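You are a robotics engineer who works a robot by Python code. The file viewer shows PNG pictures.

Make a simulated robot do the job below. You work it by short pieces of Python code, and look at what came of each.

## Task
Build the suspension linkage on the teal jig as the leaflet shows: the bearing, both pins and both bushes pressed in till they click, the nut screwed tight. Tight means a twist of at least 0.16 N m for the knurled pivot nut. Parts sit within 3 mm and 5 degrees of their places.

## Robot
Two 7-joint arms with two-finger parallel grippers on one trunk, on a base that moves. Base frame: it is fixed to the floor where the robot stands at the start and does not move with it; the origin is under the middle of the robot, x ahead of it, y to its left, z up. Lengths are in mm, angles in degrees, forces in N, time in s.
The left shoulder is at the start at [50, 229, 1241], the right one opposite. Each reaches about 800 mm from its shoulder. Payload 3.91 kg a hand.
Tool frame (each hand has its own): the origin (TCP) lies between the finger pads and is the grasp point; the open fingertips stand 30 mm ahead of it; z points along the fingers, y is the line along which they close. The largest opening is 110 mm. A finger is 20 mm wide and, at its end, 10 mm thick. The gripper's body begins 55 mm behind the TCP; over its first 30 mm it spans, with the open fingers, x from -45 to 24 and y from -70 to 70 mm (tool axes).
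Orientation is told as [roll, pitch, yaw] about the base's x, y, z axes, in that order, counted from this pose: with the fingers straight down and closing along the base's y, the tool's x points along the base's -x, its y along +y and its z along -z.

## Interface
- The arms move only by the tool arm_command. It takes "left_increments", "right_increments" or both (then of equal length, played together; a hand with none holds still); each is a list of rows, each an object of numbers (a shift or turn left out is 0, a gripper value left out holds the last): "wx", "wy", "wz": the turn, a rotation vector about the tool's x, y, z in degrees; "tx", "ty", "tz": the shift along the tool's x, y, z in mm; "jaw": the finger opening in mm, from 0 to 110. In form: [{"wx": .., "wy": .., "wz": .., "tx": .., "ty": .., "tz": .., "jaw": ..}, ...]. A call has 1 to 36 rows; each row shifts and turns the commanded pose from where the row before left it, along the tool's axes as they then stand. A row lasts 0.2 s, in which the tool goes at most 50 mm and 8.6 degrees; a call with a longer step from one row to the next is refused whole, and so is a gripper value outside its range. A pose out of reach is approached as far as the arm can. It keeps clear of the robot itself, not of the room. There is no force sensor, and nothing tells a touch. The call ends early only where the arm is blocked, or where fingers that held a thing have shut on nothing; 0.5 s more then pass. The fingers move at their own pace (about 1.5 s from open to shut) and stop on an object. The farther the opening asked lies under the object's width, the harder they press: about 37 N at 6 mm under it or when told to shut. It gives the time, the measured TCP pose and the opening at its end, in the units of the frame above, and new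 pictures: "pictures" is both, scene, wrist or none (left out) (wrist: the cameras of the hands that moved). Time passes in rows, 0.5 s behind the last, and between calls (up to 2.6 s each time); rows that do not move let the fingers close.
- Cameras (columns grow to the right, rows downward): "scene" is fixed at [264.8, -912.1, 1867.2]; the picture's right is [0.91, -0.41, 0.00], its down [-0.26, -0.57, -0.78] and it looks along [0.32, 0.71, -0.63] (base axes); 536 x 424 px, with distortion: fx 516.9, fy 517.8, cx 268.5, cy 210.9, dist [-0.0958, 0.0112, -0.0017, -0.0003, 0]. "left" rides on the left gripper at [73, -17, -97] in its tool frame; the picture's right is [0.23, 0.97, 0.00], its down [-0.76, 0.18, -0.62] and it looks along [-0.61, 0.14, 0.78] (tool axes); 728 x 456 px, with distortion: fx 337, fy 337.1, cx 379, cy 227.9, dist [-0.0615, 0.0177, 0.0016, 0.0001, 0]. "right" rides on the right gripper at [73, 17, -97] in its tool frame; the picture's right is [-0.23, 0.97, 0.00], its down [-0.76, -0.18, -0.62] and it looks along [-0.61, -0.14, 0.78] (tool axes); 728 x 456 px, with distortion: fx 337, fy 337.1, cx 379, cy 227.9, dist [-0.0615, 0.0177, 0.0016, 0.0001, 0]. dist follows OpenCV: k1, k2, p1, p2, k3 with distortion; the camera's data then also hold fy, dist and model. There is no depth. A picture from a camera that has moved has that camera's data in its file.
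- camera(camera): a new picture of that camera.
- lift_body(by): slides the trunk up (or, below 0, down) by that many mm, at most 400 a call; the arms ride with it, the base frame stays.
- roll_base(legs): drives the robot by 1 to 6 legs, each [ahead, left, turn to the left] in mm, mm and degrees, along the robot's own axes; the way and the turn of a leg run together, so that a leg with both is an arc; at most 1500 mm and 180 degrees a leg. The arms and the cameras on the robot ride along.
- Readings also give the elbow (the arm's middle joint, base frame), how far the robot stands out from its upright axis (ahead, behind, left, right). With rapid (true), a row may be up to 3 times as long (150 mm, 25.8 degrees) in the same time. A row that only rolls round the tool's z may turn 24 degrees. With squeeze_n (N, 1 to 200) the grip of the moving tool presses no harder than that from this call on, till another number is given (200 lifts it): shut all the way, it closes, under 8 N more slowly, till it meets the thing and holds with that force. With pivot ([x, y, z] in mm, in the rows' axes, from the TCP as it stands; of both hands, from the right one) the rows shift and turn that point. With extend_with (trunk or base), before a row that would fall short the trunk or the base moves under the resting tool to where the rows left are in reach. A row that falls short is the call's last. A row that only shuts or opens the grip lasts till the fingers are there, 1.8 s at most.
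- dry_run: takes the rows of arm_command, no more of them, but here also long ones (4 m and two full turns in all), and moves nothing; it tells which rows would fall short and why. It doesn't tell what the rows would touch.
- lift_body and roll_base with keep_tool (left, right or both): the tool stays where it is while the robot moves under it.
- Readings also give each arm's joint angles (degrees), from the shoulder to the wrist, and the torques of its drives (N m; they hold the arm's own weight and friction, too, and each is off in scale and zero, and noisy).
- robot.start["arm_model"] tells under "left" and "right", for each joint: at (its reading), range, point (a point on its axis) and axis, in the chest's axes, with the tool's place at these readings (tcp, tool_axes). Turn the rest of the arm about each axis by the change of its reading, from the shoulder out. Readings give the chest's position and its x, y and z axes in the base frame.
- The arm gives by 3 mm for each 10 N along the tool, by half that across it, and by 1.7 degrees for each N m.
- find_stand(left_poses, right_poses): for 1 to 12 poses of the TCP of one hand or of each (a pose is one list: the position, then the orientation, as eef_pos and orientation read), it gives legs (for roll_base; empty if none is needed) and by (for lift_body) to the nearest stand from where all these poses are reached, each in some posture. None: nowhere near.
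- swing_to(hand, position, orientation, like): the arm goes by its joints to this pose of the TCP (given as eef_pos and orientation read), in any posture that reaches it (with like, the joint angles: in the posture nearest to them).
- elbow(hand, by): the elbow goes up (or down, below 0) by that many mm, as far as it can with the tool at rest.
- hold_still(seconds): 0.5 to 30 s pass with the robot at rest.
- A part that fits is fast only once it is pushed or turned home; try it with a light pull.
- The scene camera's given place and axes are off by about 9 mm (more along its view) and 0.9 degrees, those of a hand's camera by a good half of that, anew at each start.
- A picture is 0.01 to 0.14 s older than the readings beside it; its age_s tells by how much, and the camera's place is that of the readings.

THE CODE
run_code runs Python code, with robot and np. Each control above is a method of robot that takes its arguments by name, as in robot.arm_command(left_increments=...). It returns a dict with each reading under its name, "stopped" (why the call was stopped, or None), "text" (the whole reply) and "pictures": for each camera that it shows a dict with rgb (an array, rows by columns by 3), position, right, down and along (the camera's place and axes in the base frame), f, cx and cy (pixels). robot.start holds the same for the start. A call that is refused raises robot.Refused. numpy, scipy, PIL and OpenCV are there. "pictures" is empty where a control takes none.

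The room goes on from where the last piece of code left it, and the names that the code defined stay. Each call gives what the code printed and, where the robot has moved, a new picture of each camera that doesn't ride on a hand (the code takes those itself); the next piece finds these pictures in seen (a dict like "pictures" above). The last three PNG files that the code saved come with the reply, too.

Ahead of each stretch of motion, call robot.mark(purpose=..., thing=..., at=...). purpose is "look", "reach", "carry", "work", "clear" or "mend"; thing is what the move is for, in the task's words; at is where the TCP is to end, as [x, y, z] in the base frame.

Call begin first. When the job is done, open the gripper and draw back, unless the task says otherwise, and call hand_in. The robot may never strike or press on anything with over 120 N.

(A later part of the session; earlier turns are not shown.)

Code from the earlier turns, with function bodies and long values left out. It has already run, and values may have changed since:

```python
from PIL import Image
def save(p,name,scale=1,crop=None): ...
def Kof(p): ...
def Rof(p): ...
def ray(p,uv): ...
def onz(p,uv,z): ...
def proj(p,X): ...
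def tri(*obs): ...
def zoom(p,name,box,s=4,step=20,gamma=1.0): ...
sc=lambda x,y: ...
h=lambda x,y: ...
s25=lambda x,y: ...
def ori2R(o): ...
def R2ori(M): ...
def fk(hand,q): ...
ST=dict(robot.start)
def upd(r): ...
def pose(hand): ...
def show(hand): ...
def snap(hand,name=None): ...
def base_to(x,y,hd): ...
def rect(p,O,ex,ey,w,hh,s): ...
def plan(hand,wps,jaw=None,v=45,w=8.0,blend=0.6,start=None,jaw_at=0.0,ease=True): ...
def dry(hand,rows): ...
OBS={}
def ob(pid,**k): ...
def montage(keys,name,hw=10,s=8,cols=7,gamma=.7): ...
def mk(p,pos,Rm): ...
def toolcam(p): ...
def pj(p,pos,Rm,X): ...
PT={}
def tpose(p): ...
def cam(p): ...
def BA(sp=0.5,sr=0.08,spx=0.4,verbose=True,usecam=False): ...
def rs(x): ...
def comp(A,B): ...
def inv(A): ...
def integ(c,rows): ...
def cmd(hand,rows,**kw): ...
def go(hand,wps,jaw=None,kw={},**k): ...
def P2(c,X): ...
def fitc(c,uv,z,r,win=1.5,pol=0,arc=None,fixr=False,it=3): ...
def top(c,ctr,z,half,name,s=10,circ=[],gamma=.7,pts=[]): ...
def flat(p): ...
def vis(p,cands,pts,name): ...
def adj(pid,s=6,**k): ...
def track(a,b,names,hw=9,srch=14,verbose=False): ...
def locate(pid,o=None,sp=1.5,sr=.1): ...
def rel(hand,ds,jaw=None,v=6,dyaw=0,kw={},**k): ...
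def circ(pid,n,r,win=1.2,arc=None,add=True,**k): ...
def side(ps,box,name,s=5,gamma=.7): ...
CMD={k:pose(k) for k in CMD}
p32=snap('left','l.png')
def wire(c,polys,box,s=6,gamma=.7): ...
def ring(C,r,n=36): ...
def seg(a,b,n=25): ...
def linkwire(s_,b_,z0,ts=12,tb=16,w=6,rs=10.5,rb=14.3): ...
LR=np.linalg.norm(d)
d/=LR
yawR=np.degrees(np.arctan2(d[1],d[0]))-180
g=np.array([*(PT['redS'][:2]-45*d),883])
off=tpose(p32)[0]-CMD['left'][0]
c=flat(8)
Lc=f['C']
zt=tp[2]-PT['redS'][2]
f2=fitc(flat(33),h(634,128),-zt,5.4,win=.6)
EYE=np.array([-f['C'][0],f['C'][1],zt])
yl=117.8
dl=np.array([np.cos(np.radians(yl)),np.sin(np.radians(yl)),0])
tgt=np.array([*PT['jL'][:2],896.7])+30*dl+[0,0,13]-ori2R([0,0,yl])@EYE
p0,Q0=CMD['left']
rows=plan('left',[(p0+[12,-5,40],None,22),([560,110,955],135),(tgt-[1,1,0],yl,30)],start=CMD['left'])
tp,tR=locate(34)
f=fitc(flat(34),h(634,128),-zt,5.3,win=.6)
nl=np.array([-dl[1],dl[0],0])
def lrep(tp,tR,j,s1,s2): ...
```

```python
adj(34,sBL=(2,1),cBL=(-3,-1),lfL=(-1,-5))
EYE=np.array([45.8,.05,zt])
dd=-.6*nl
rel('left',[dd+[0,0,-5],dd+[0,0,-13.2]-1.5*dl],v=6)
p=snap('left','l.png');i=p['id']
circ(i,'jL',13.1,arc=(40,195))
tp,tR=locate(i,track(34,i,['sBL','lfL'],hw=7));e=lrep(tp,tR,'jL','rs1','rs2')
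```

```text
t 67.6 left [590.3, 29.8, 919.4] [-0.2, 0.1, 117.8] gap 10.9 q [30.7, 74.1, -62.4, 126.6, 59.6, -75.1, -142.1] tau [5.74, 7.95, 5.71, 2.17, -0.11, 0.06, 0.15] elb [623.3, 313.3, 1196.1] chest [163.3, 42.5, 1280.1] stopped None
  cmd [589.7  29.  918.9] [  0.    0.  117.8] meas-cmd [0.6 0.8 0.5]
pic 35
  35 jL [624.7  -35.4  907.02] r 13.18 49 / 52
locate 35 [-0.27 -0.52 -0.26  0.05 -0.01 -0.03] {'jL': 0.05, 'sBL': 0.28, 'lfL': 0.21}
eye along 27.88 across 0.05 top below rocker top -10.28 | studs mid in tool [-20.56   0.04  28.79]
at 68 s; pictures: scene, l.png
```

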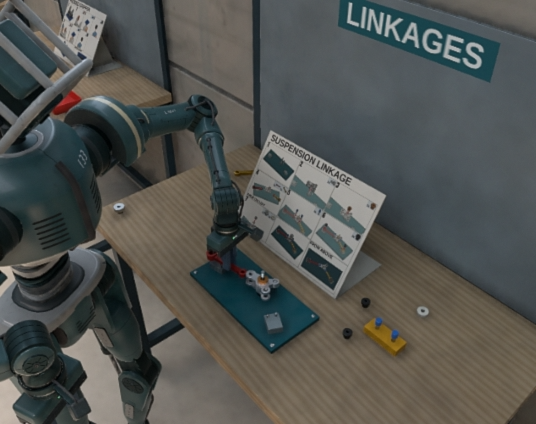

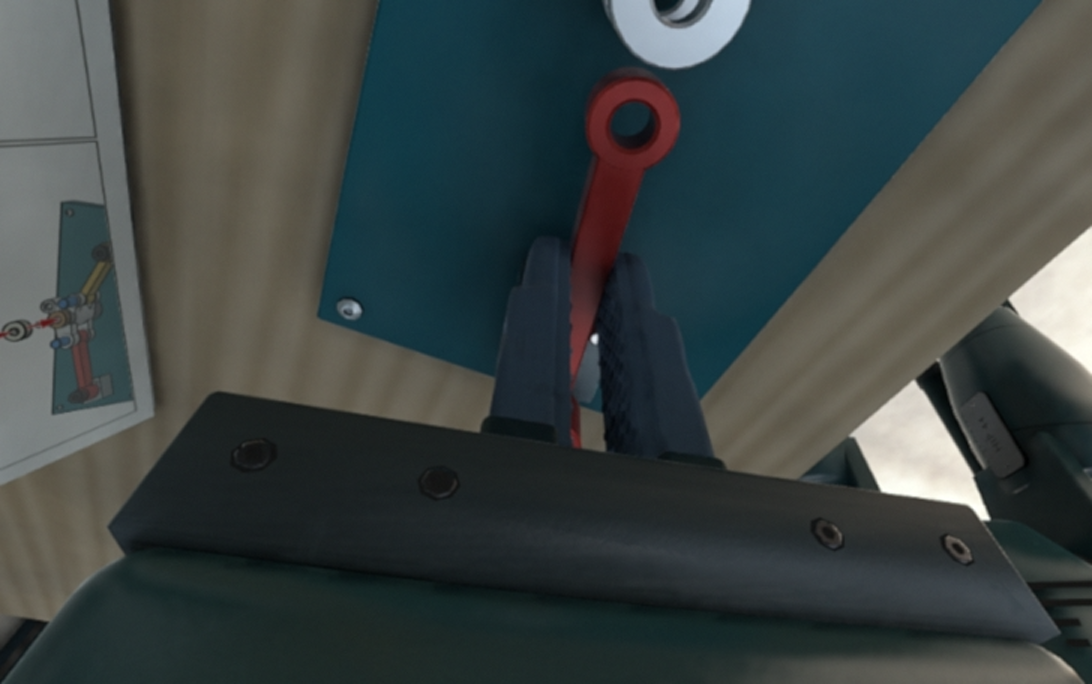

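```python
rel('left',[-9*dl],v=5)
p=snap('left');i=p['id']
circ(i,'jL',13.1,arc=(10,225))
tp,tR=locate(i,track(35,i,['sBL','lfL'],hw=7));e=lrep(tp,tR,'jL','rs1','rs2')
if e@dl<21:
    rel('left',[np.array([-e[0],-e[1],-.5])],v=6)
    p=snap('left');i=p['id']
    circ(i,'jL',13.1,arc=(10,225));circ(i,'jL',6.1,win=.6,add=False)
    tp,tR=locate(i,track(35,i,['sBL','lfL'],hw=7));e=lrep(tp,tR,'jL','rs1','rs2')
save(p,'l.png',1.5);zoom(p,'z.png',(370,40,480,160),8,step=10)
```

```text
t 68.5 left [593.3, 21.2, 918.9] [-0.2, 0.0, 117.8] gap 10.9 q [31.5, 72.7, -62.1, 125.4, 60.0, -76.2, -142.5] tau [6.83, 7.55, 5.99, 1.89, -0.04, -0.03, 0.08] elb [624.3, 305.3, 1192.3] chest [163.4, 42.4, 1280.1] stopped None
  cmd [593.9  21.1 918.9] [  0.    0.  117.8] meas-cmd [-0.6  0.1 -0. ]
pic 36
  36 jL [625.02 -37.04 907.02] r 13.21 60 / 72
locate 36 [-0.47  1.19 -0.12  0.06 -0.04 -0.12] {'jL': 0.08, 'sBL': 0.3, 'lfL': 0.29}
eye along 20.51 across 0.84 top below rocker top -10.7 | studs mid in tool [-27.92  -0.63  28.48]
t 69.8 left [603.7, 3.5, 919.9] [-0.2, -0.1, 117.7] gap 10.9 q [33.6, 69.1, -61.5, 121.9, 60.9, -78.7, -144.0] tau [8.41, 7.07, 6.65, 1.71, -0.21, 0.19, 0.07] elb [625.7, 293.0, 1177.1] chest [163.3, 42.6, 1280.1] stopped None
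  cmd [604.2   3.3 918.4] [  0.    0.  117.8] meas-cmd [-0.5  0.2  1.5]
pic 37
  37 jL [625.76 -35.77 907.02] r 13.55 68 / 72
  37 jL [625.43 -36.2  907.02] r 5.59 69 / 90
locate 37 [-1.18 -0.25  0.51  0.11 -0.05  0.03] {'jL': 0.09, 'sBL': 1.0, 'lfL': 0.79}
eye along -0.87 across 1.14 top below rocker top -9.2 | studs mid in tool [-49.29  -0.96  30.24]
at 70 s; pictures: scene, l.png, z.png
```

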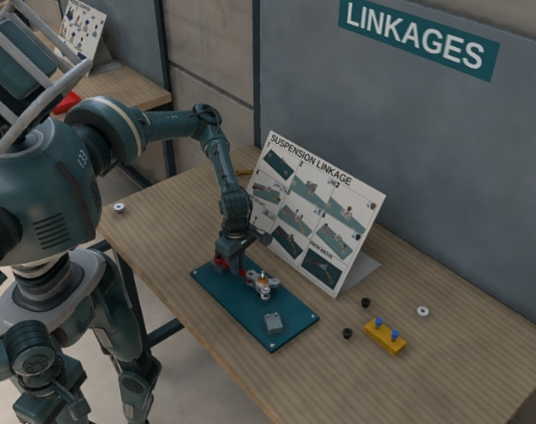

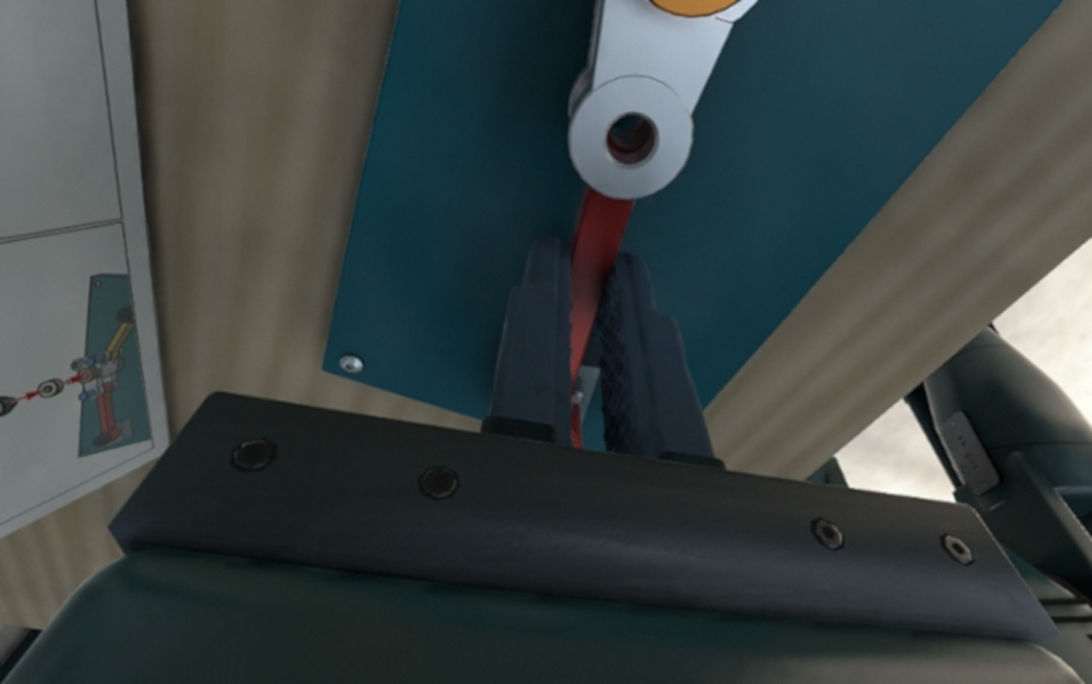

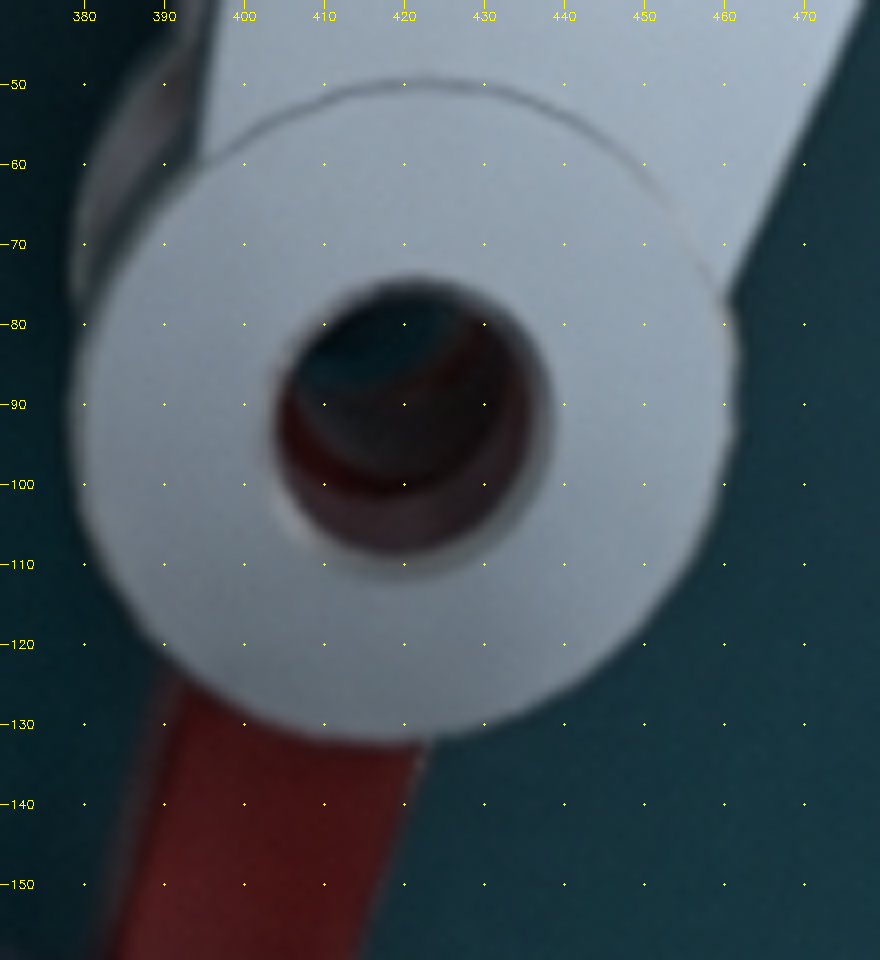

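```python
dd=-1.0*nl+.6*dl
rel('left',[dd+[0,0,-.5],dd+[0,0,-1.8]],v=1.5,ease=False)
p=snap('left');i=p['id']
circ(i,'jL',13.5,arc=(10,225));circ(i,'jL',5.6,win=.8,add=False)
tp,tR=locate(i,track(37,i,['sBL'],hw=7));e=lrep(tp,tR,'jL','rs1','rs2')
side([37,i],(395,65,445,120),'z.png',12,gamma=.55)
```

```text
t 70.5 left [603.1, 4.8, 919.3] [-0.2, -0.1, 117.8] gap 10.9 q [33.4, 69.2, -61.6, 121.6, 60.8, -78.2, -144.1] tau [7.6, 7.52, 6.61, 1.39, -0.57, 0.27, 0.04] elb [626.8, 296.9, 1178.8] chest [163.2, 42.6, 1280.1] stopped None
  cmd [604.8   4.3 916.6] [  0.    0.  117.8] meas-cmd [-1.7  0.5  2.7]
pic 38
  38 jL [623.8  -34.94 907.02] r 13.71 70 / 72
  38 jL [623.58 -35.41 907.02] r 5.58 58 / 90
locate 38 [ 0.46 -0.76 -1.09 -0.05 -0.02 -0.1 ] {'jL': 0.1, 'sBL': 0.23}
eye along -0.71 across -0.08 top below rocker top -11.29 | studs mid in tool [-49.14   0.3   27.93]
at 71 s; pictures: scene, z.png
```

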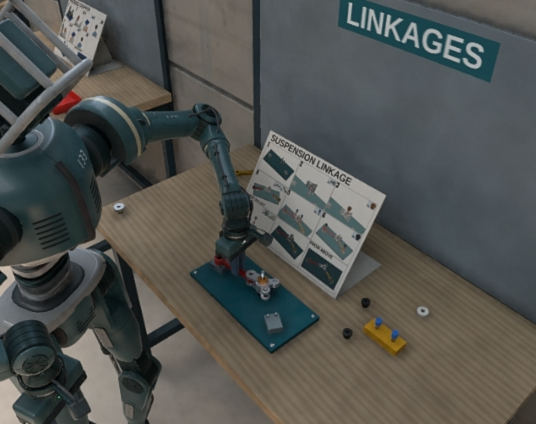

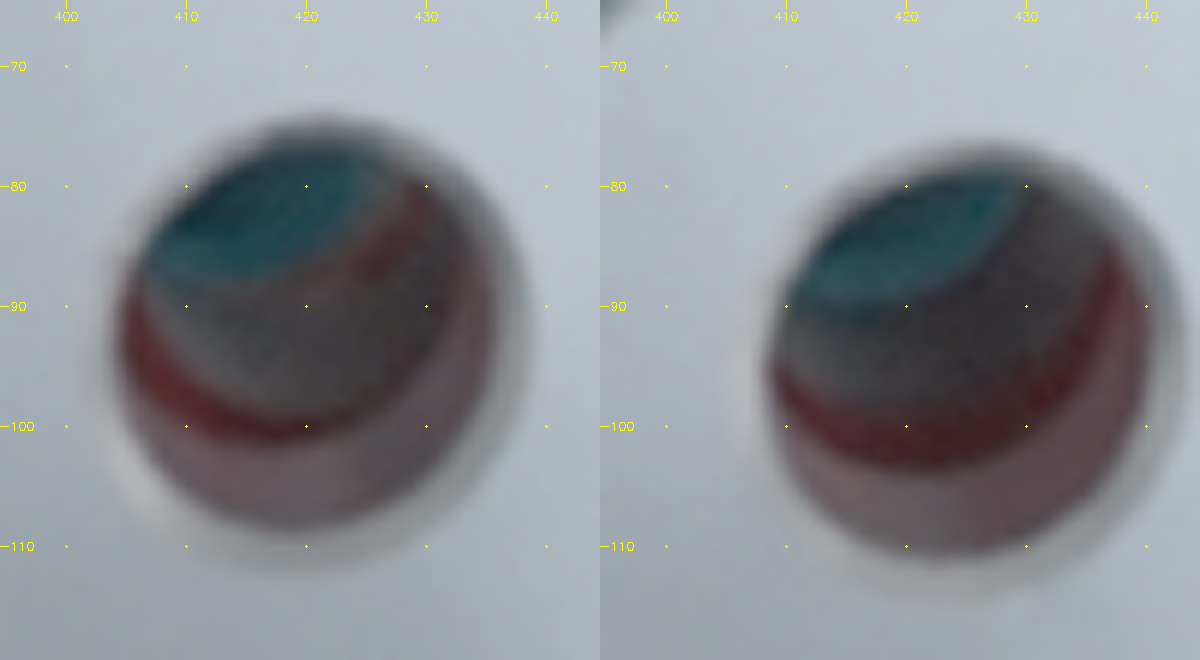

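```python
robot.mark(purpose='clear',thing='red link',at=[603,5,965])
p0,Q0=CMD['left']
cmd('left',[dict(jaw=28)]+plan('left',[(p0+[0,0,50],None)],v=20,start=CMD['left']))
p39=snap('left','l0.png')
yb=onz(cam(18),OBS[18,'yBg'],866);ys=onz(cam(18),OBS[18,'ySm'],861);d=(ys-yb)[:2];print(ys,yb,np.linalg.norm(d));d/=np.linalg.norm(d);yawY=np.degrees(np.arctan2(d[1],d[0]))-180
g=np.array([*(ys[:2]-29*d),884]);print(g,yawY)
rows=plan('left',[([615,130,1000],-175),([690,350,1000],-85),(g+[-2,-2,45],yawY)],w=8.4,blend=1.2,start=CMD['left'])
if 'every row' in dry('left',rows+[dict(tz=46)]):
    robot.mark(purpose='reach',thing='yellow link',at=g.tolist())
    cmd('left',rows);p40=snap('left','l.png')
```

```text
t 72.3 left [603.6, 4.8, 967.5] [-0.2, 0.0, 117.8] gap 28.2 q [37.5, 72.3, -57.9, 126.7, 67.2, -83.8, -143.3] tau [7.09, 7.4, 5.99, 1.45, 0.01, -0.06, 0.1] elb [630.1, 298.8, 1196.7] chest [163.3, 42.5, 1280.1] stopped None
  cmd [604.8   4.3 966.6] [  0.    0.  117.8] meas-cmd [-1.2  0.5  0.9]
pic 39
[790.2304361  472.44483911 861.        ] [870.94464672 444.68201431 866.        ] 85.35548158142285
[817.65353845 463.01226484 884.        ] -18.981399342532256
29 rows: every row is in reach
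t 78.4 left [818.1, 459.2, 929.7] [-0.1, 0.0, -18.9] gap 28.2 q [38.5, 97.2, -97.7, 52.5, 139.7, -52.1, -34.9] tau [0.33, 15.19, 3.32, -3.8, -0.11, 0.04, 0.13] elb [586.2, 380.7, 1295.5] chest [163.4, 42.6, 1280.0] stopped None
  cmd [815.7 461.  929. ] [  0.   0. -19.] meas-cmd [ 2.4 -1.8  0.7]
pic 40
at 78 s; pictures: scene, l0.png, l.png
```

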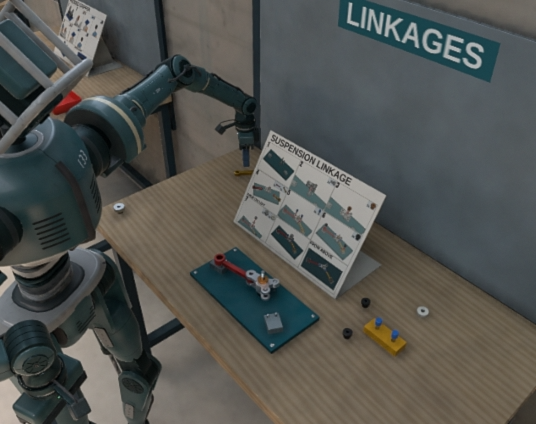

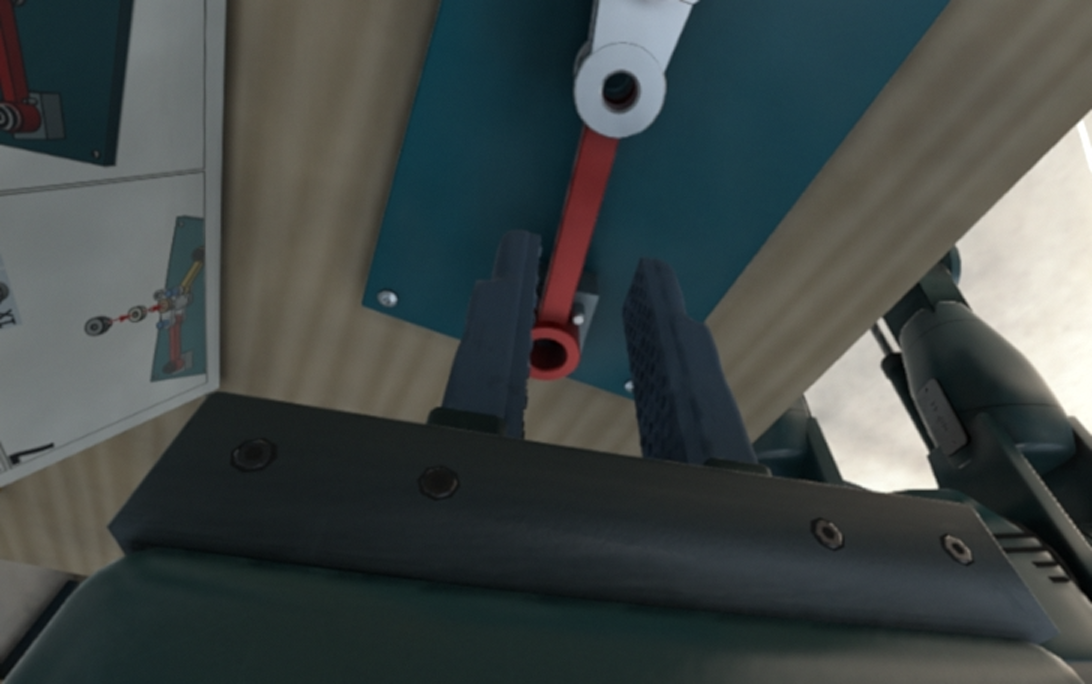

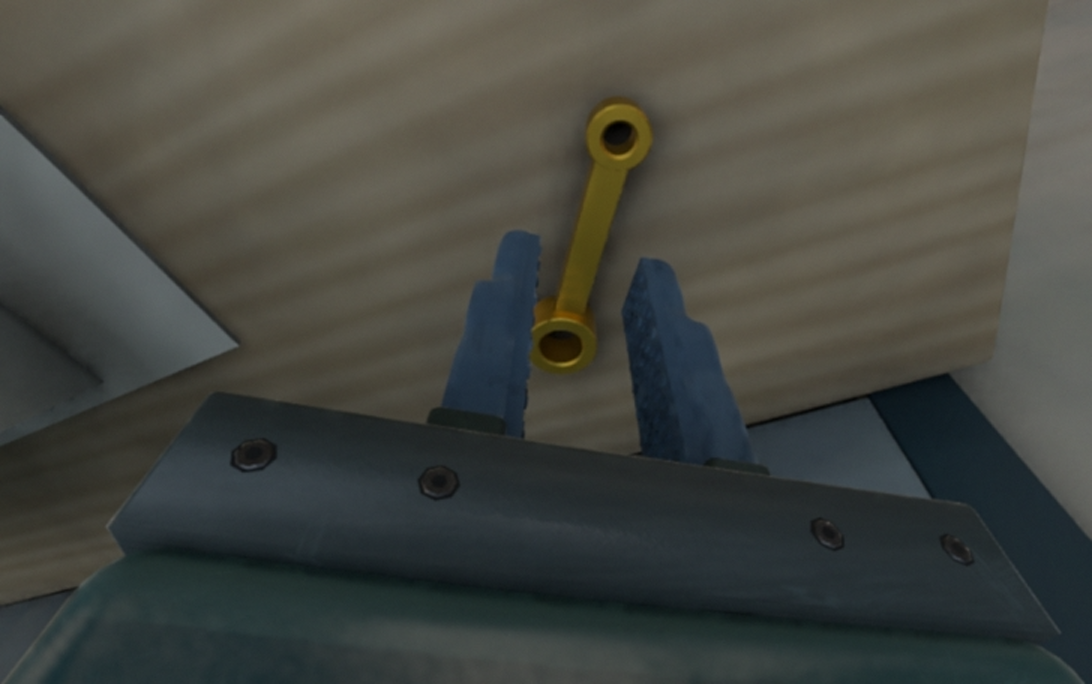

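```python
c=cam(40)
f1=fitc(c,h(619,137),861.5,10.7,win=1);f2=fitc(c,h(561,346),866.8,14.6,win=1.2,arc=(-50,140));print(f1,f2)
print(tri((c,f1['uv']),(cam(19),OBS[19,'ySm']),(cam(18),OBS[18,'ySm'])))
ob(40,ySm=f1['uv'],yBg=f2['uv'])
ys,yb=f1['C'],f2['C'];d=(ys-yb)[:2];LY=np.linalg.norm(d);d/=LY;yawY=np.degrees(np.arctan2(d[1],d[0]))-180
g=np.array([*(ys[:2]-29*d),883.5]);off=tpose(p40)[0]-CMD['left'][0];print(LY,g,yawY,off)
cmd('left',plan('left',[(g-off+[0,0,18],yawY),(g-off,yawY)],v=16,blend=.3,start=CMD['left'])+[dict(),dict(jaw=0)])
p41=snap('left','l.png')
for pid in (33,41):
    for z in (21,22.4,24): f=fitc(flat(pid),h(634,128) if pid==33 else h(616,188),-z,10.7,win=.8,arc=(60,120,240,300,-25,25));print(pid,z,f['C'].round(2),f['r'].round(2),f['n'])
```

```text
{'C': array([790.99640444, 473.75835241, 861.5       ]), 'r': np.float64(10.580566307665825), 'uv': array([412.21698362,  91.79388752]), 'n': 67, 'N': 90} {'C': array([871.00231741, 446.02534456, 866.8       ]), 'r': np.float64(14.840761169140274), 'uv': array([373.4857041, 230.7145926]), 'n': 38, 'N': 64}
(array([790.5, 473. , 860.5]), [1.1, 0.7, 0.7])
84.67624127003405 [818.39690594 464.26032539 883.5       ] -19.118207745327197 [ 2.44646155 -1.81226484  0.7       ]
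t 80.2 left [817.0, 466.5, 882.5] [-0.1, 0.0, -19.1] gap 10.7 q [34.9, 88.5, -104.8, 42.6, 153.2, -49.4, -42.9] tau [1.46, 15.56, 2.26, -4.07, -0.01, 0.0, 0.12] elb [599.4, 362.1, 1254.7] chest [163.3, 42.5, 1280.0] stopped None
  cmd [816.  466.1 882.8] [  0.    0.  -19.1] meas-cmd [ 1.   0.4 -0.3]
pic 41
33 21 [-46.07   0.01 -21.  ] 10.6 49
33 22.4 [-45.75   0.26 -22.4 ] 10.72 49
33 24 [-45.37   0.55 -24.  ] 10.87 49
41 21 [-31.41   0.58 -21.  ] 10.67 29
41 22.4 [-30.9    0.83 -22.4 ] 10.79 28
41 24 [-30.29   1.11 -24.  ] 10.89 27
at 80 s; pictures: scene, l.png
```

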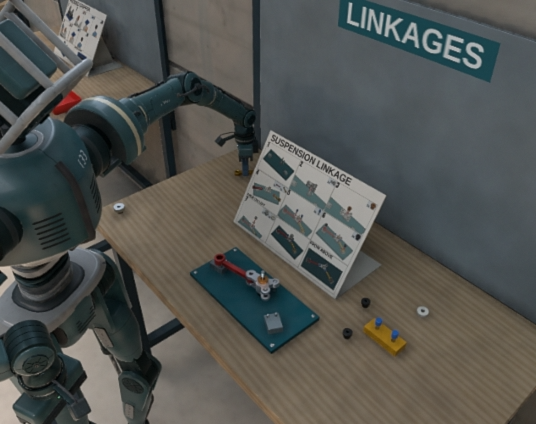

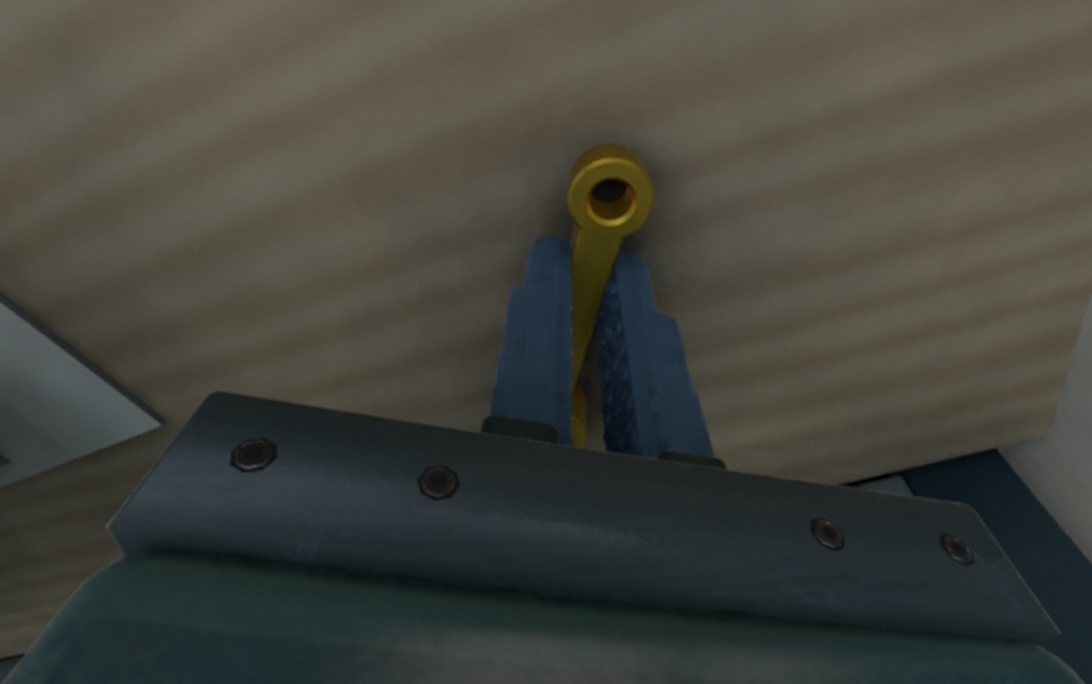

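```python
zt=21.3
f=fitc(flat(41),h(610,200),-zt,10.6,win=1);f2=fitc(flat(41),h(610,200),-zt,5.3,win=.7);print(f,f2)
EYE=np.array([-f['C'][0],f['C'][1],zt])
m=(PT['ys1']+PT['ys2'])/2-PT['jS'];yl=np.degrees(np.arctan2(m[1],m[0]));dl=np.array([np.cos(np.radians(yl)),np.sin(np.radians(yl)),0]);nl=np.array([-dl[1],dl[0],0])
tgt=np.array([*PT['jS'][:2],896.7])+28*dl+[0,0,14]-ori2R([0,0,yl])@EYE;print(yl,tgt)
robot.mark(purpose='carry',thing='yellow link',at=[631,-127,917])
p0,Q0=CMD['left']
rows=plan('left',[(p0+[-12,0,60],None,25),([670,330,1000],-45),([600,-50,1000],-90),(tgt+[-4,0,35],yl,30),(tgt-[1,0,0],yl,18)],start=CMD['left'])
if 'every row' in dry('left',rows+[dict(tz=14),dict(tx=28)]):
    cmd('left',rows)
    p42=snap('left','l.png')
```

```text
{'C': array([-27.49445821,  -0.11881083, -21.3       ]), 'r': np.float64(10.747608206355437), 'uv': array([406.64508384, 133.08499502]), 'n': 78, 'N': 90} {'C': array([-27.71902456,  -0.13011763, -21.3       ]), 'r': np.float64(5.381108463864202), 'uv': array([406.77989531, 132.52642953]), 'n': 66, 'N': 90}
-101.27787733797994 [ 625.74262389 -153.88808441  932.        ]
25 rows: every row is in reach
t 85.2 left [626.3, -154.7, 932.4] [-0.2, 0.2, -101.0] gap 10.7 q [41.9, 36.7, -51.4, 95.8, 53.8, -97.6, -10.0] tau [11.63, 4.4, 6.29, 2.99, -0.04, 0.0, 0.1] elb [617.1, 145.3, 1097.0] chest [163.4, 42.4, 1279.8] stopped None
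  cmd [ 624.7 -153.9  932. ] [   0.     0.  -101.3] meas-cmd [ 1.6 -0.8  0.4]
pic 42
at 85 s; pictures: scene, l.png
```

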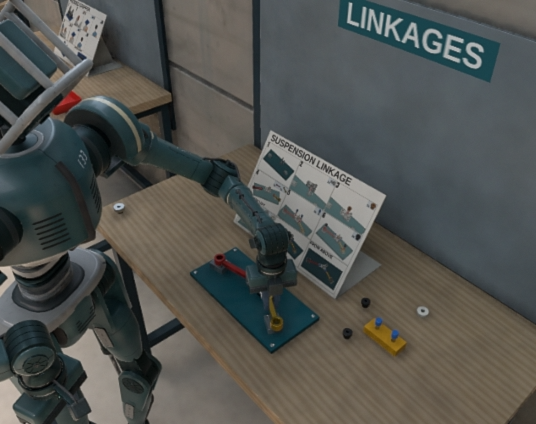

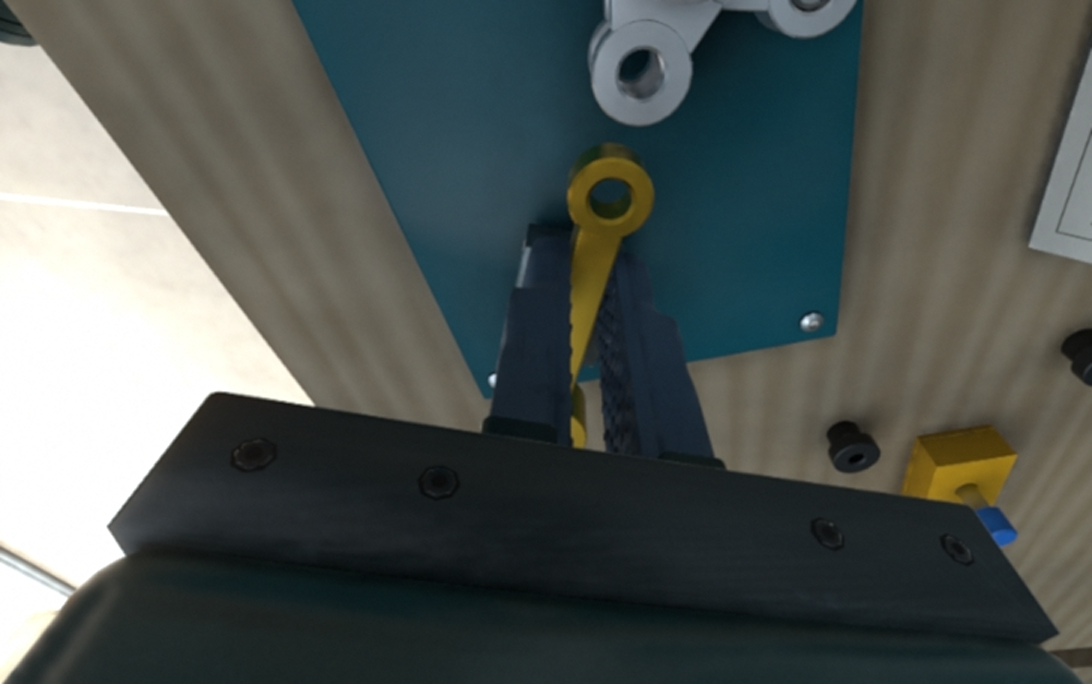

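```python
circ(42,'jS',11)
ob(42,cBR=h(836,334.5))
tp,tR=locate(42,track(9,42,['sBR','lfR','bush2'],hw=7))
print(fitc(flat(42),h(610,200),-zt,10.6,win=.8))
e=lrep(tp,tR,'jS','ys1','ys2')
dd=-(e@nl)*nl+(26-e@dl)*dl;dz=-10.0-e[2]
if abs(e@nl)<3 and abs(dz+14)<3:
    rel('left',[dd+[0,0,-6],dd+[0,0,dz]],v=6)
    p=snap('left','l.png');i=p['id']
    circ(i,'jS',11)
    tp,tR=locate(i,track(42,i,['sBR','lfR','bush2'],hw=7));e=lrep(tp,tR,'jS','ys1','ys2')
```

```text
42 jS [636.21 -99.21 907.01] r 11.34 68 / 90
locate 42 [ 0.05 -0.24 -0.09  0.05 -0.02 -0.16] {'jS': 0.18, 'cBR': 0.73, 'sBR': 0.34, 'lfR': 0.44, 'bush2': 0.09}
{'C': array([-27.5275744 ,  -0.13349888, -21.3       ]), 'r': np.float64(10.861587121250171), 'uv': array([406.6316148 , 132.99514539]), 'n': 79, 'N': 90}
eye along 28.82 across 0.67 top below rocker top 4.13 | studs mid in tool [-13.91  -0.81  41.94]
t 86.3 left [625.2, -151.9, 917.1] [-0.2, 0.2, -101.0] gap 10.7 q [40.5, 36.8, -52.0, 95.0, 52.8, -95.7, -10.5] tau [11.57, 3.61, 5.96, 2.65, -0.01, 0.01, 0.1] elb [614.8, 148.2, 1089.6] chest [163.3, 42.4, 1279.8] stopped None
  cmd [ 624.6 -151.   917.9] [   0.     0.  -101.3] meas-cmd [ 0.6 -0.9 -0.8]
pic 43
  43 jS [635.74 -99.02 907.01] r 11.33 64 / 90
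locate 43 [ 0.38 -0.18  0.86  0.1  -0.01 -0.17] {'jS': 0.18, 'sBR': 0.45, 'lfR': 0.45, 'bush2': 0.55}
eye along 26.15 across -0.64 top below rocker top -10.2 | studs mid in tool [-16.52   0.46  27.56]
at 86 s; pictures: scene, l.png
```

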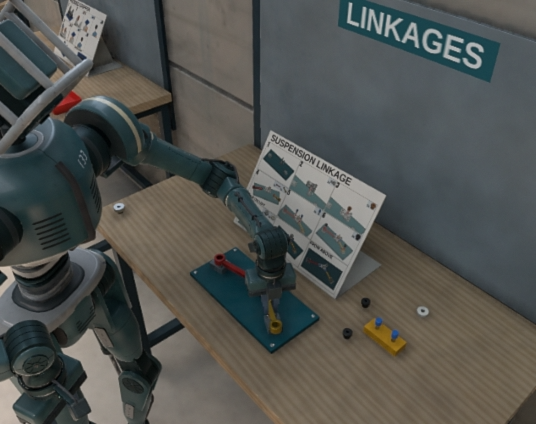

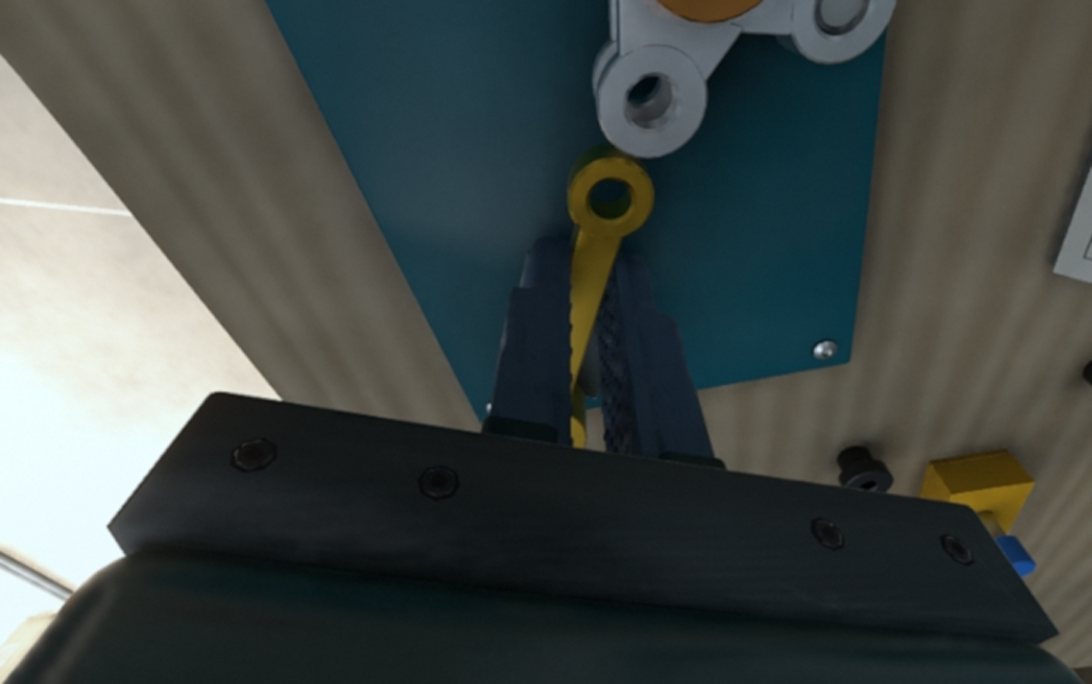

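```python
rel('left',[-9*dl+.5*nl],v=5)
p=snap('left');i=p['id']
circ(i,'jS',11.3)
tp,tR=locate(i,track(43,i,['sBR','lfR'],hw=7));e=lrep(tp,tR,'jS','ys1','ys2')
if e@dl<19.5:
    rel('left',[np.array([-e[0],-e[1],-.3])+.4*dl],v=6)
    p=snap('left');i=p['id']
    circ(i,'jS',11.3);circ(i,'jS',5.7,win=.7,add=False)
    tp,tR=locate(i,track(43,i,['sBR','lfR'],hw=7));e=lrep(tp,tR,'jS','ys1','ys2')
save(p,'l.png',1.5);zoom(p,'z.png',(350,90,460,200),8,step=10,gamma=.7)
```

```text
t 87.4 left [628.0, -143.6, 918.9] [-0.1, 0.1, -101.5] gap 10.7 q [39.6, 38.5, -51.5, 96.7, 53.3, -95.4, -10.9] tau [11.24, 4.06, 5.71, 3.0, 0.1, -0.06, 0.04] elb [615.3, 157.5, 1092.6] chest [163.4, 42.4, 1279.8] stopped None
  cmd [ 626.9 -142.3  917.9] [   0.     0.  -101.3] meas-cmd [ 1.1 -1.3  1. ]
pic 44
  44 jS [ 637.07 -100.35  907.01] r 11.49 75 / 90
locate 44 [-0.65  0.99  0.26  0.04 -0.    0.01] {'jS': 0.08, 'sBR': 0.4, 'lfR': 0.22}
eye along 16.57 across -0.57 top below rocker top -9.08 | studs mid in tool [-26.08   0.66  28.78]
t 88.5 left [632.7, -126.0, 920.0] [0.0, 0.0, -101.5] gap 10.7 q [38.0, 41.4, -50.6, 99.1, 54.1, -94.7, -11.3] tau [10.81, 5.15, 6.36, 2.73, 0.04, -0.26, 0.1] elb [613.8, 170.6, 1095.8] chest [163.4, 42.4, 1279.8] stopped None
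  cmd [ 630.6 -126.5  917.6] [   0.     0.  -101.3] meas-cmd [2.1 0.5 2.4]
pic 45
  45 jS [637.94 -99.61 907.01] r 11.6 75 / 90
  45 jS [637.99 -99.34 907.01] r 5.22 79 / 90
locate 45 [-1.37 -0.22 -0.92  0.05  0.04  0.03] {'jS': 0.12, 'sBR': 0.41, 'lfR': 0.25}
eye along -0.25 across 0.14 top below rocker top -9.21 | studs mid in tool [-42.89  -0.01  28.73]
at 89 s; pictures: scene, l.png, z.png
```

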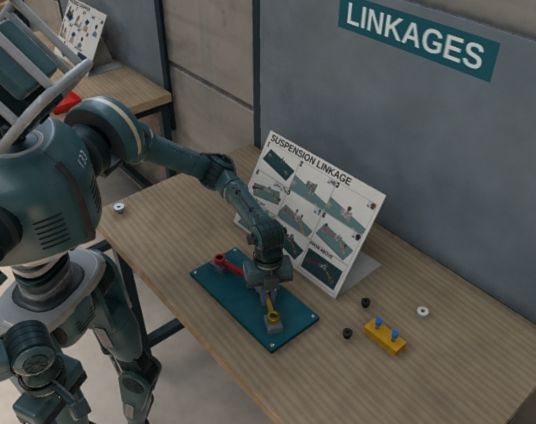

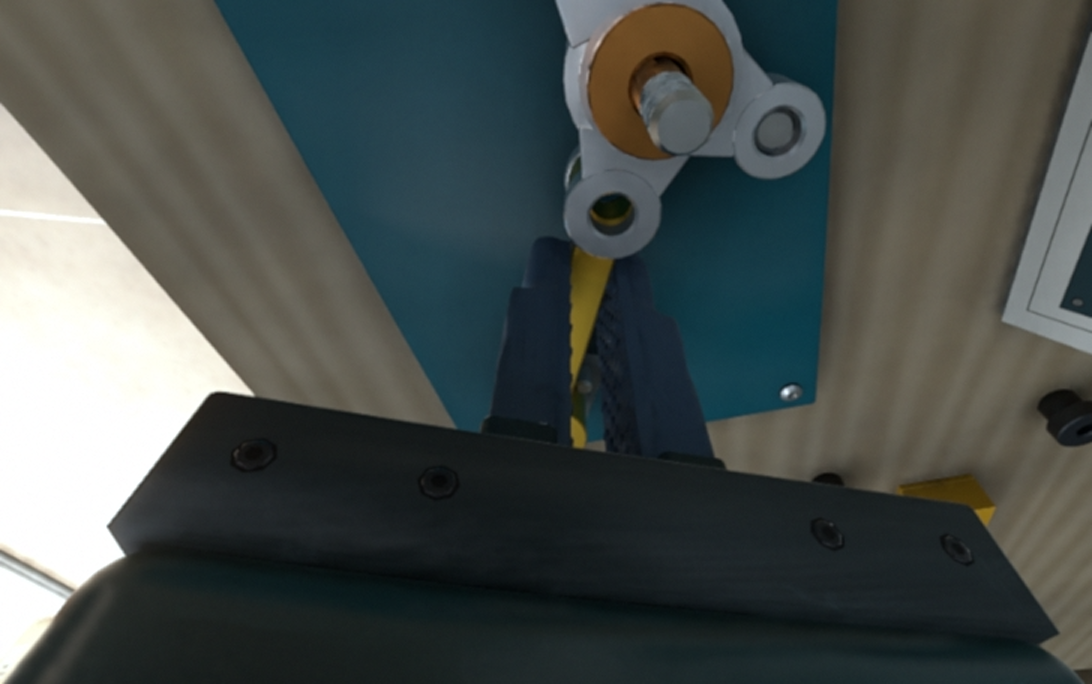

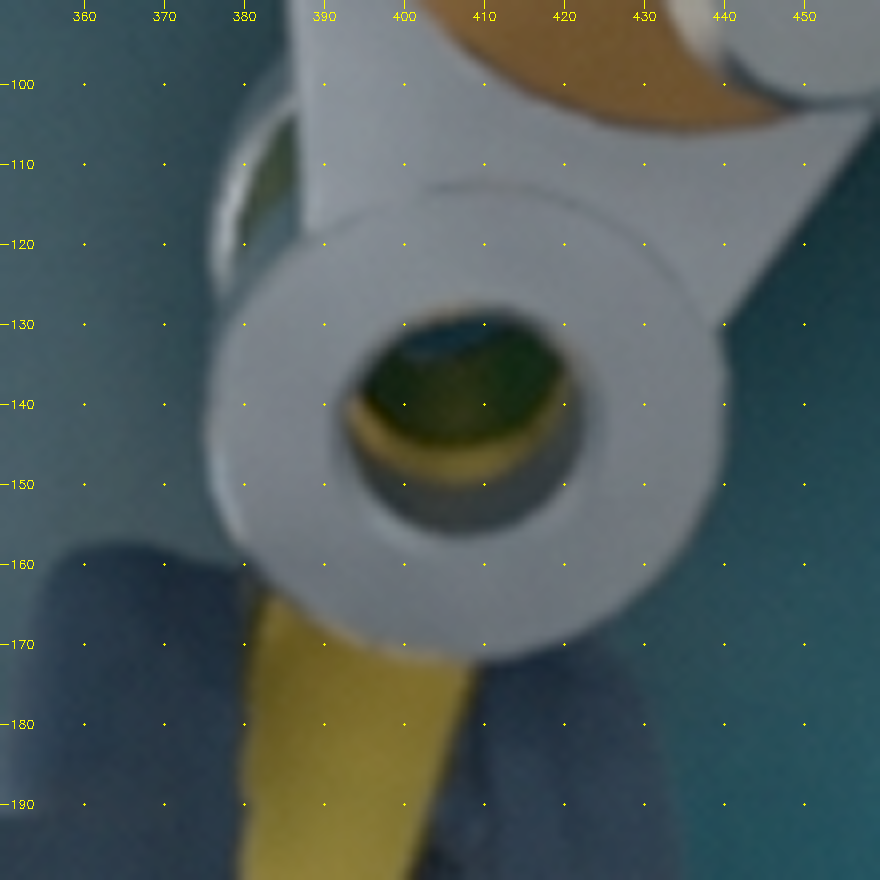

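```python
p0,Q0=CMD['left']
robot.mark(purpose='clear',thing='yellow link',at=[631,-126,1030])
r1=[dict(tz=1.0),dict(tz=.8),dict(jaw=28)]
cmd('left',r1+plan('left',[(p0+[0,0,40],None,20),(p0+[0,0,112],None,35)],start=integ(CMD['left'],r1)))
p46=snap('left','l.png')
zoom(p46,'z.png',(330,0,470,220),5,gamma=.7)
```

```text
t 90.9 left [632.3, -126.3, 1029.6] [0.0, 0.1, -101.5] gap 27.9 q [53.7, 46.7, -54.4, 106.6, 68.6, -103.4, -4.2] tau [11.87, 4.4, 6.26, 1.34, 0.06, 0.02, 0.12] elb [652.7, 167.1, 1154.3] chest [163.5, 42.9, 1280.8] stopped None
  cmd [ 630.6 -126.5 1029.6] [   0.     0.  -101.3] meas-cmd [1.7 0.2 0. ]
pic 46
at 91 s; pictures: scene, l.png, z.png
```

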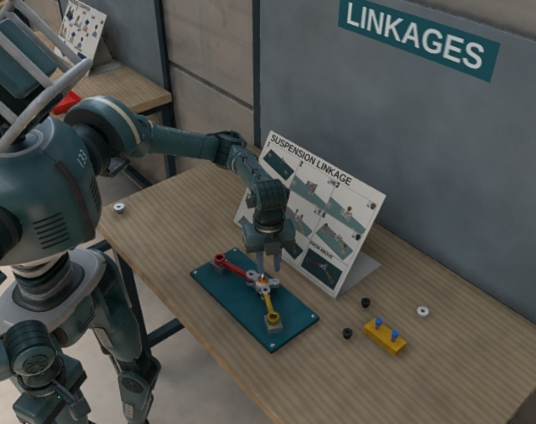

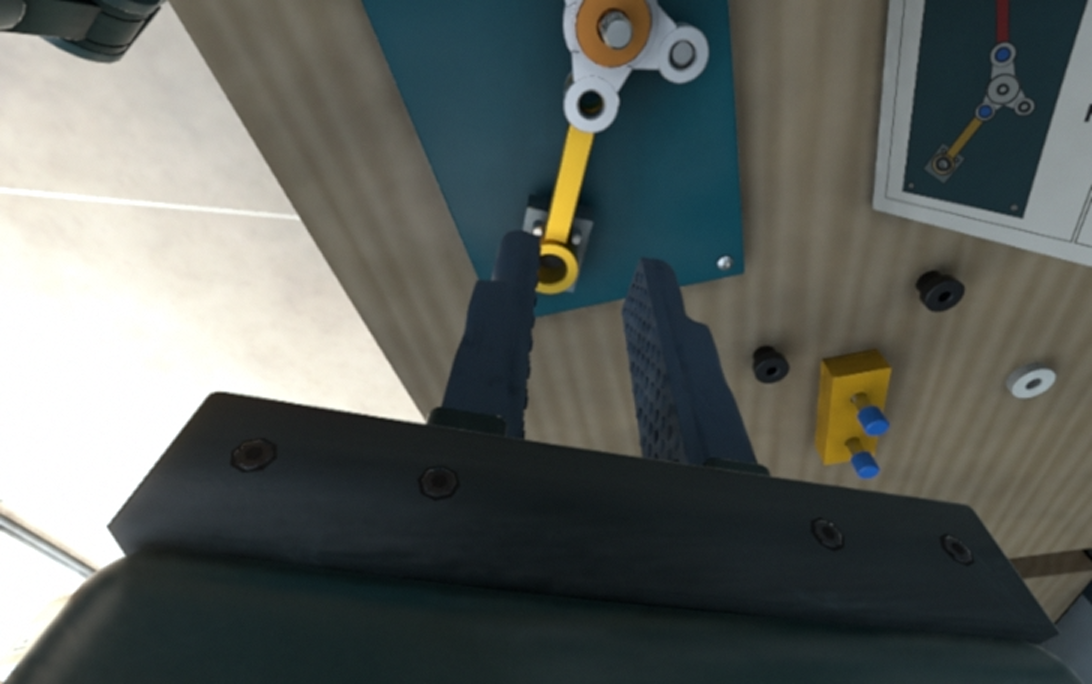

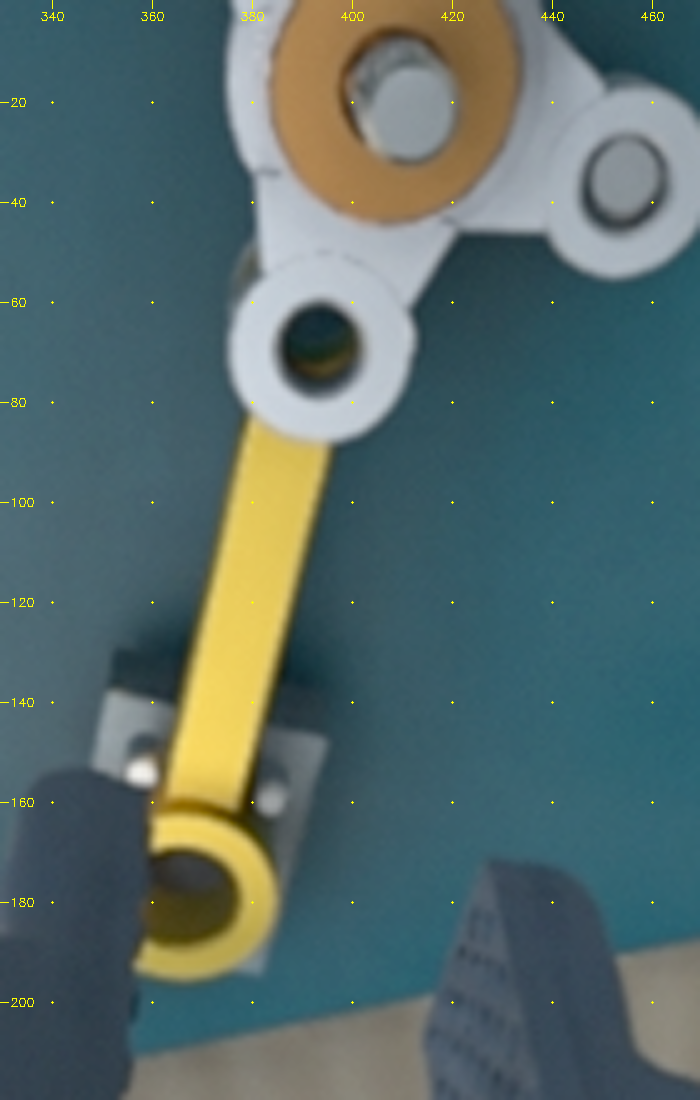

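```python
circ(46,'jS',11.3);circ(46,'jG',10.5);circ(46,'post',4.1,win=.6);ob(46,**track(15,46,['sBR','lfR','bush2','bush1','pin1','pin2'],hw=7));ob(46,washer=h(1034,384))
legs=base_to(250,-230,50);x,y,hd=ST['robot x, y, heading'];A=lambda a:np.array([[np.cos(a),-np.sin(a)],[np.sin(a),np.cos(a)]]);hd=np.radians(hd);b=np.array([x,y])
loc={k:A(-hd)@(np.array(ST[k][:2])-b) for k in ['left_eef_pos','left_elbow','right_eef_pos','right_elbow']};U=np.array([.961,.2756]);mx={k:0 for k in loc}
for s_ in range(100):
    b=b+A(hd)@np.array(legs[0][:2])/100;hd+=np.radians(legs[0][2])/100
    for k in loc: mx[k]=max(mx[k],(b+A(hd)@loc[k])@U)
print(legs,mx)
if max(mx.values())<700:
    robot.mark(purpose='reach',thing='pin',at=[845,-299,918])
    r=upd(robot.roll_base(legs=legs));print(r['text'])
    CMD={k:pose(k) for k in CMD}
    p47=snap('right','r.png');p48=snap('left','l.png')
```

```text
46 jS [ 636.41 -100.05  907.01] r 11.32 72 / 90
  46 jG [672.52 -80.79 901.11] r 10.63 69 / 90
  46 post [642.81 -70.12 938.24] r 4.03 69 / 90
[[96.30986896025203, -313.59899174463754, 97.7]] {'left_eef_pos': np.float64(612.9488389086263), 'left_elbow': np.float64(671.1602375660041), 'right_eef_pos': np.float64(586.9024692293171), 'right_elbow': np.float64(569.0945136870303)}
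t: 95.4
left_eef_pos: [360.0, 265.6, 1029.3]
left_orientation: [0.0, 0.1, -3.9]
left_finger_gap: 27.9
left_joint angles: [53.7, 46.6, -54.3, 106.6, 68.6, -103.5, -4.3]
left_joint torques: [12.06, 3.66, 6.55, 1.42, -0.01, -0.07, 0.1]
left_elbow: [68.2, 243.7, 1158.6]
right_eef_pos: [669.9, -181.9, 1078.9]
right_orientation: [-0.1, -0.2, -129.8]
right_finger_gap: 38.1
right_joint angles: [89.1, 81.9, -91.9, 138.2, -91.9, 88.3, 56.2]
right_joint torques: [6.11, 0.97, 4.97, 0.1, -0.08, 0.03, -0.03]
right_elbow: [735.7, -475.1, 1274.9]
trunk travel left (down, up): [-501.0, 2.0]
robot x, y, heading: [255.7, -218.6, 50.3]
stands out: [501.0, 295.0, 517.0, 594.0]
chest position: [254.3, -221.8, 1280.4]
chest axes: [[0.6402, 0.7682, 0.0001], [-0.7682, 0.6402, -0.0003], [-0.0003, 0.0002, 1.0]]
cut short: leg 1
pic 47
pic 48
at 95 s; pictures: scene, r.png, l.png
```

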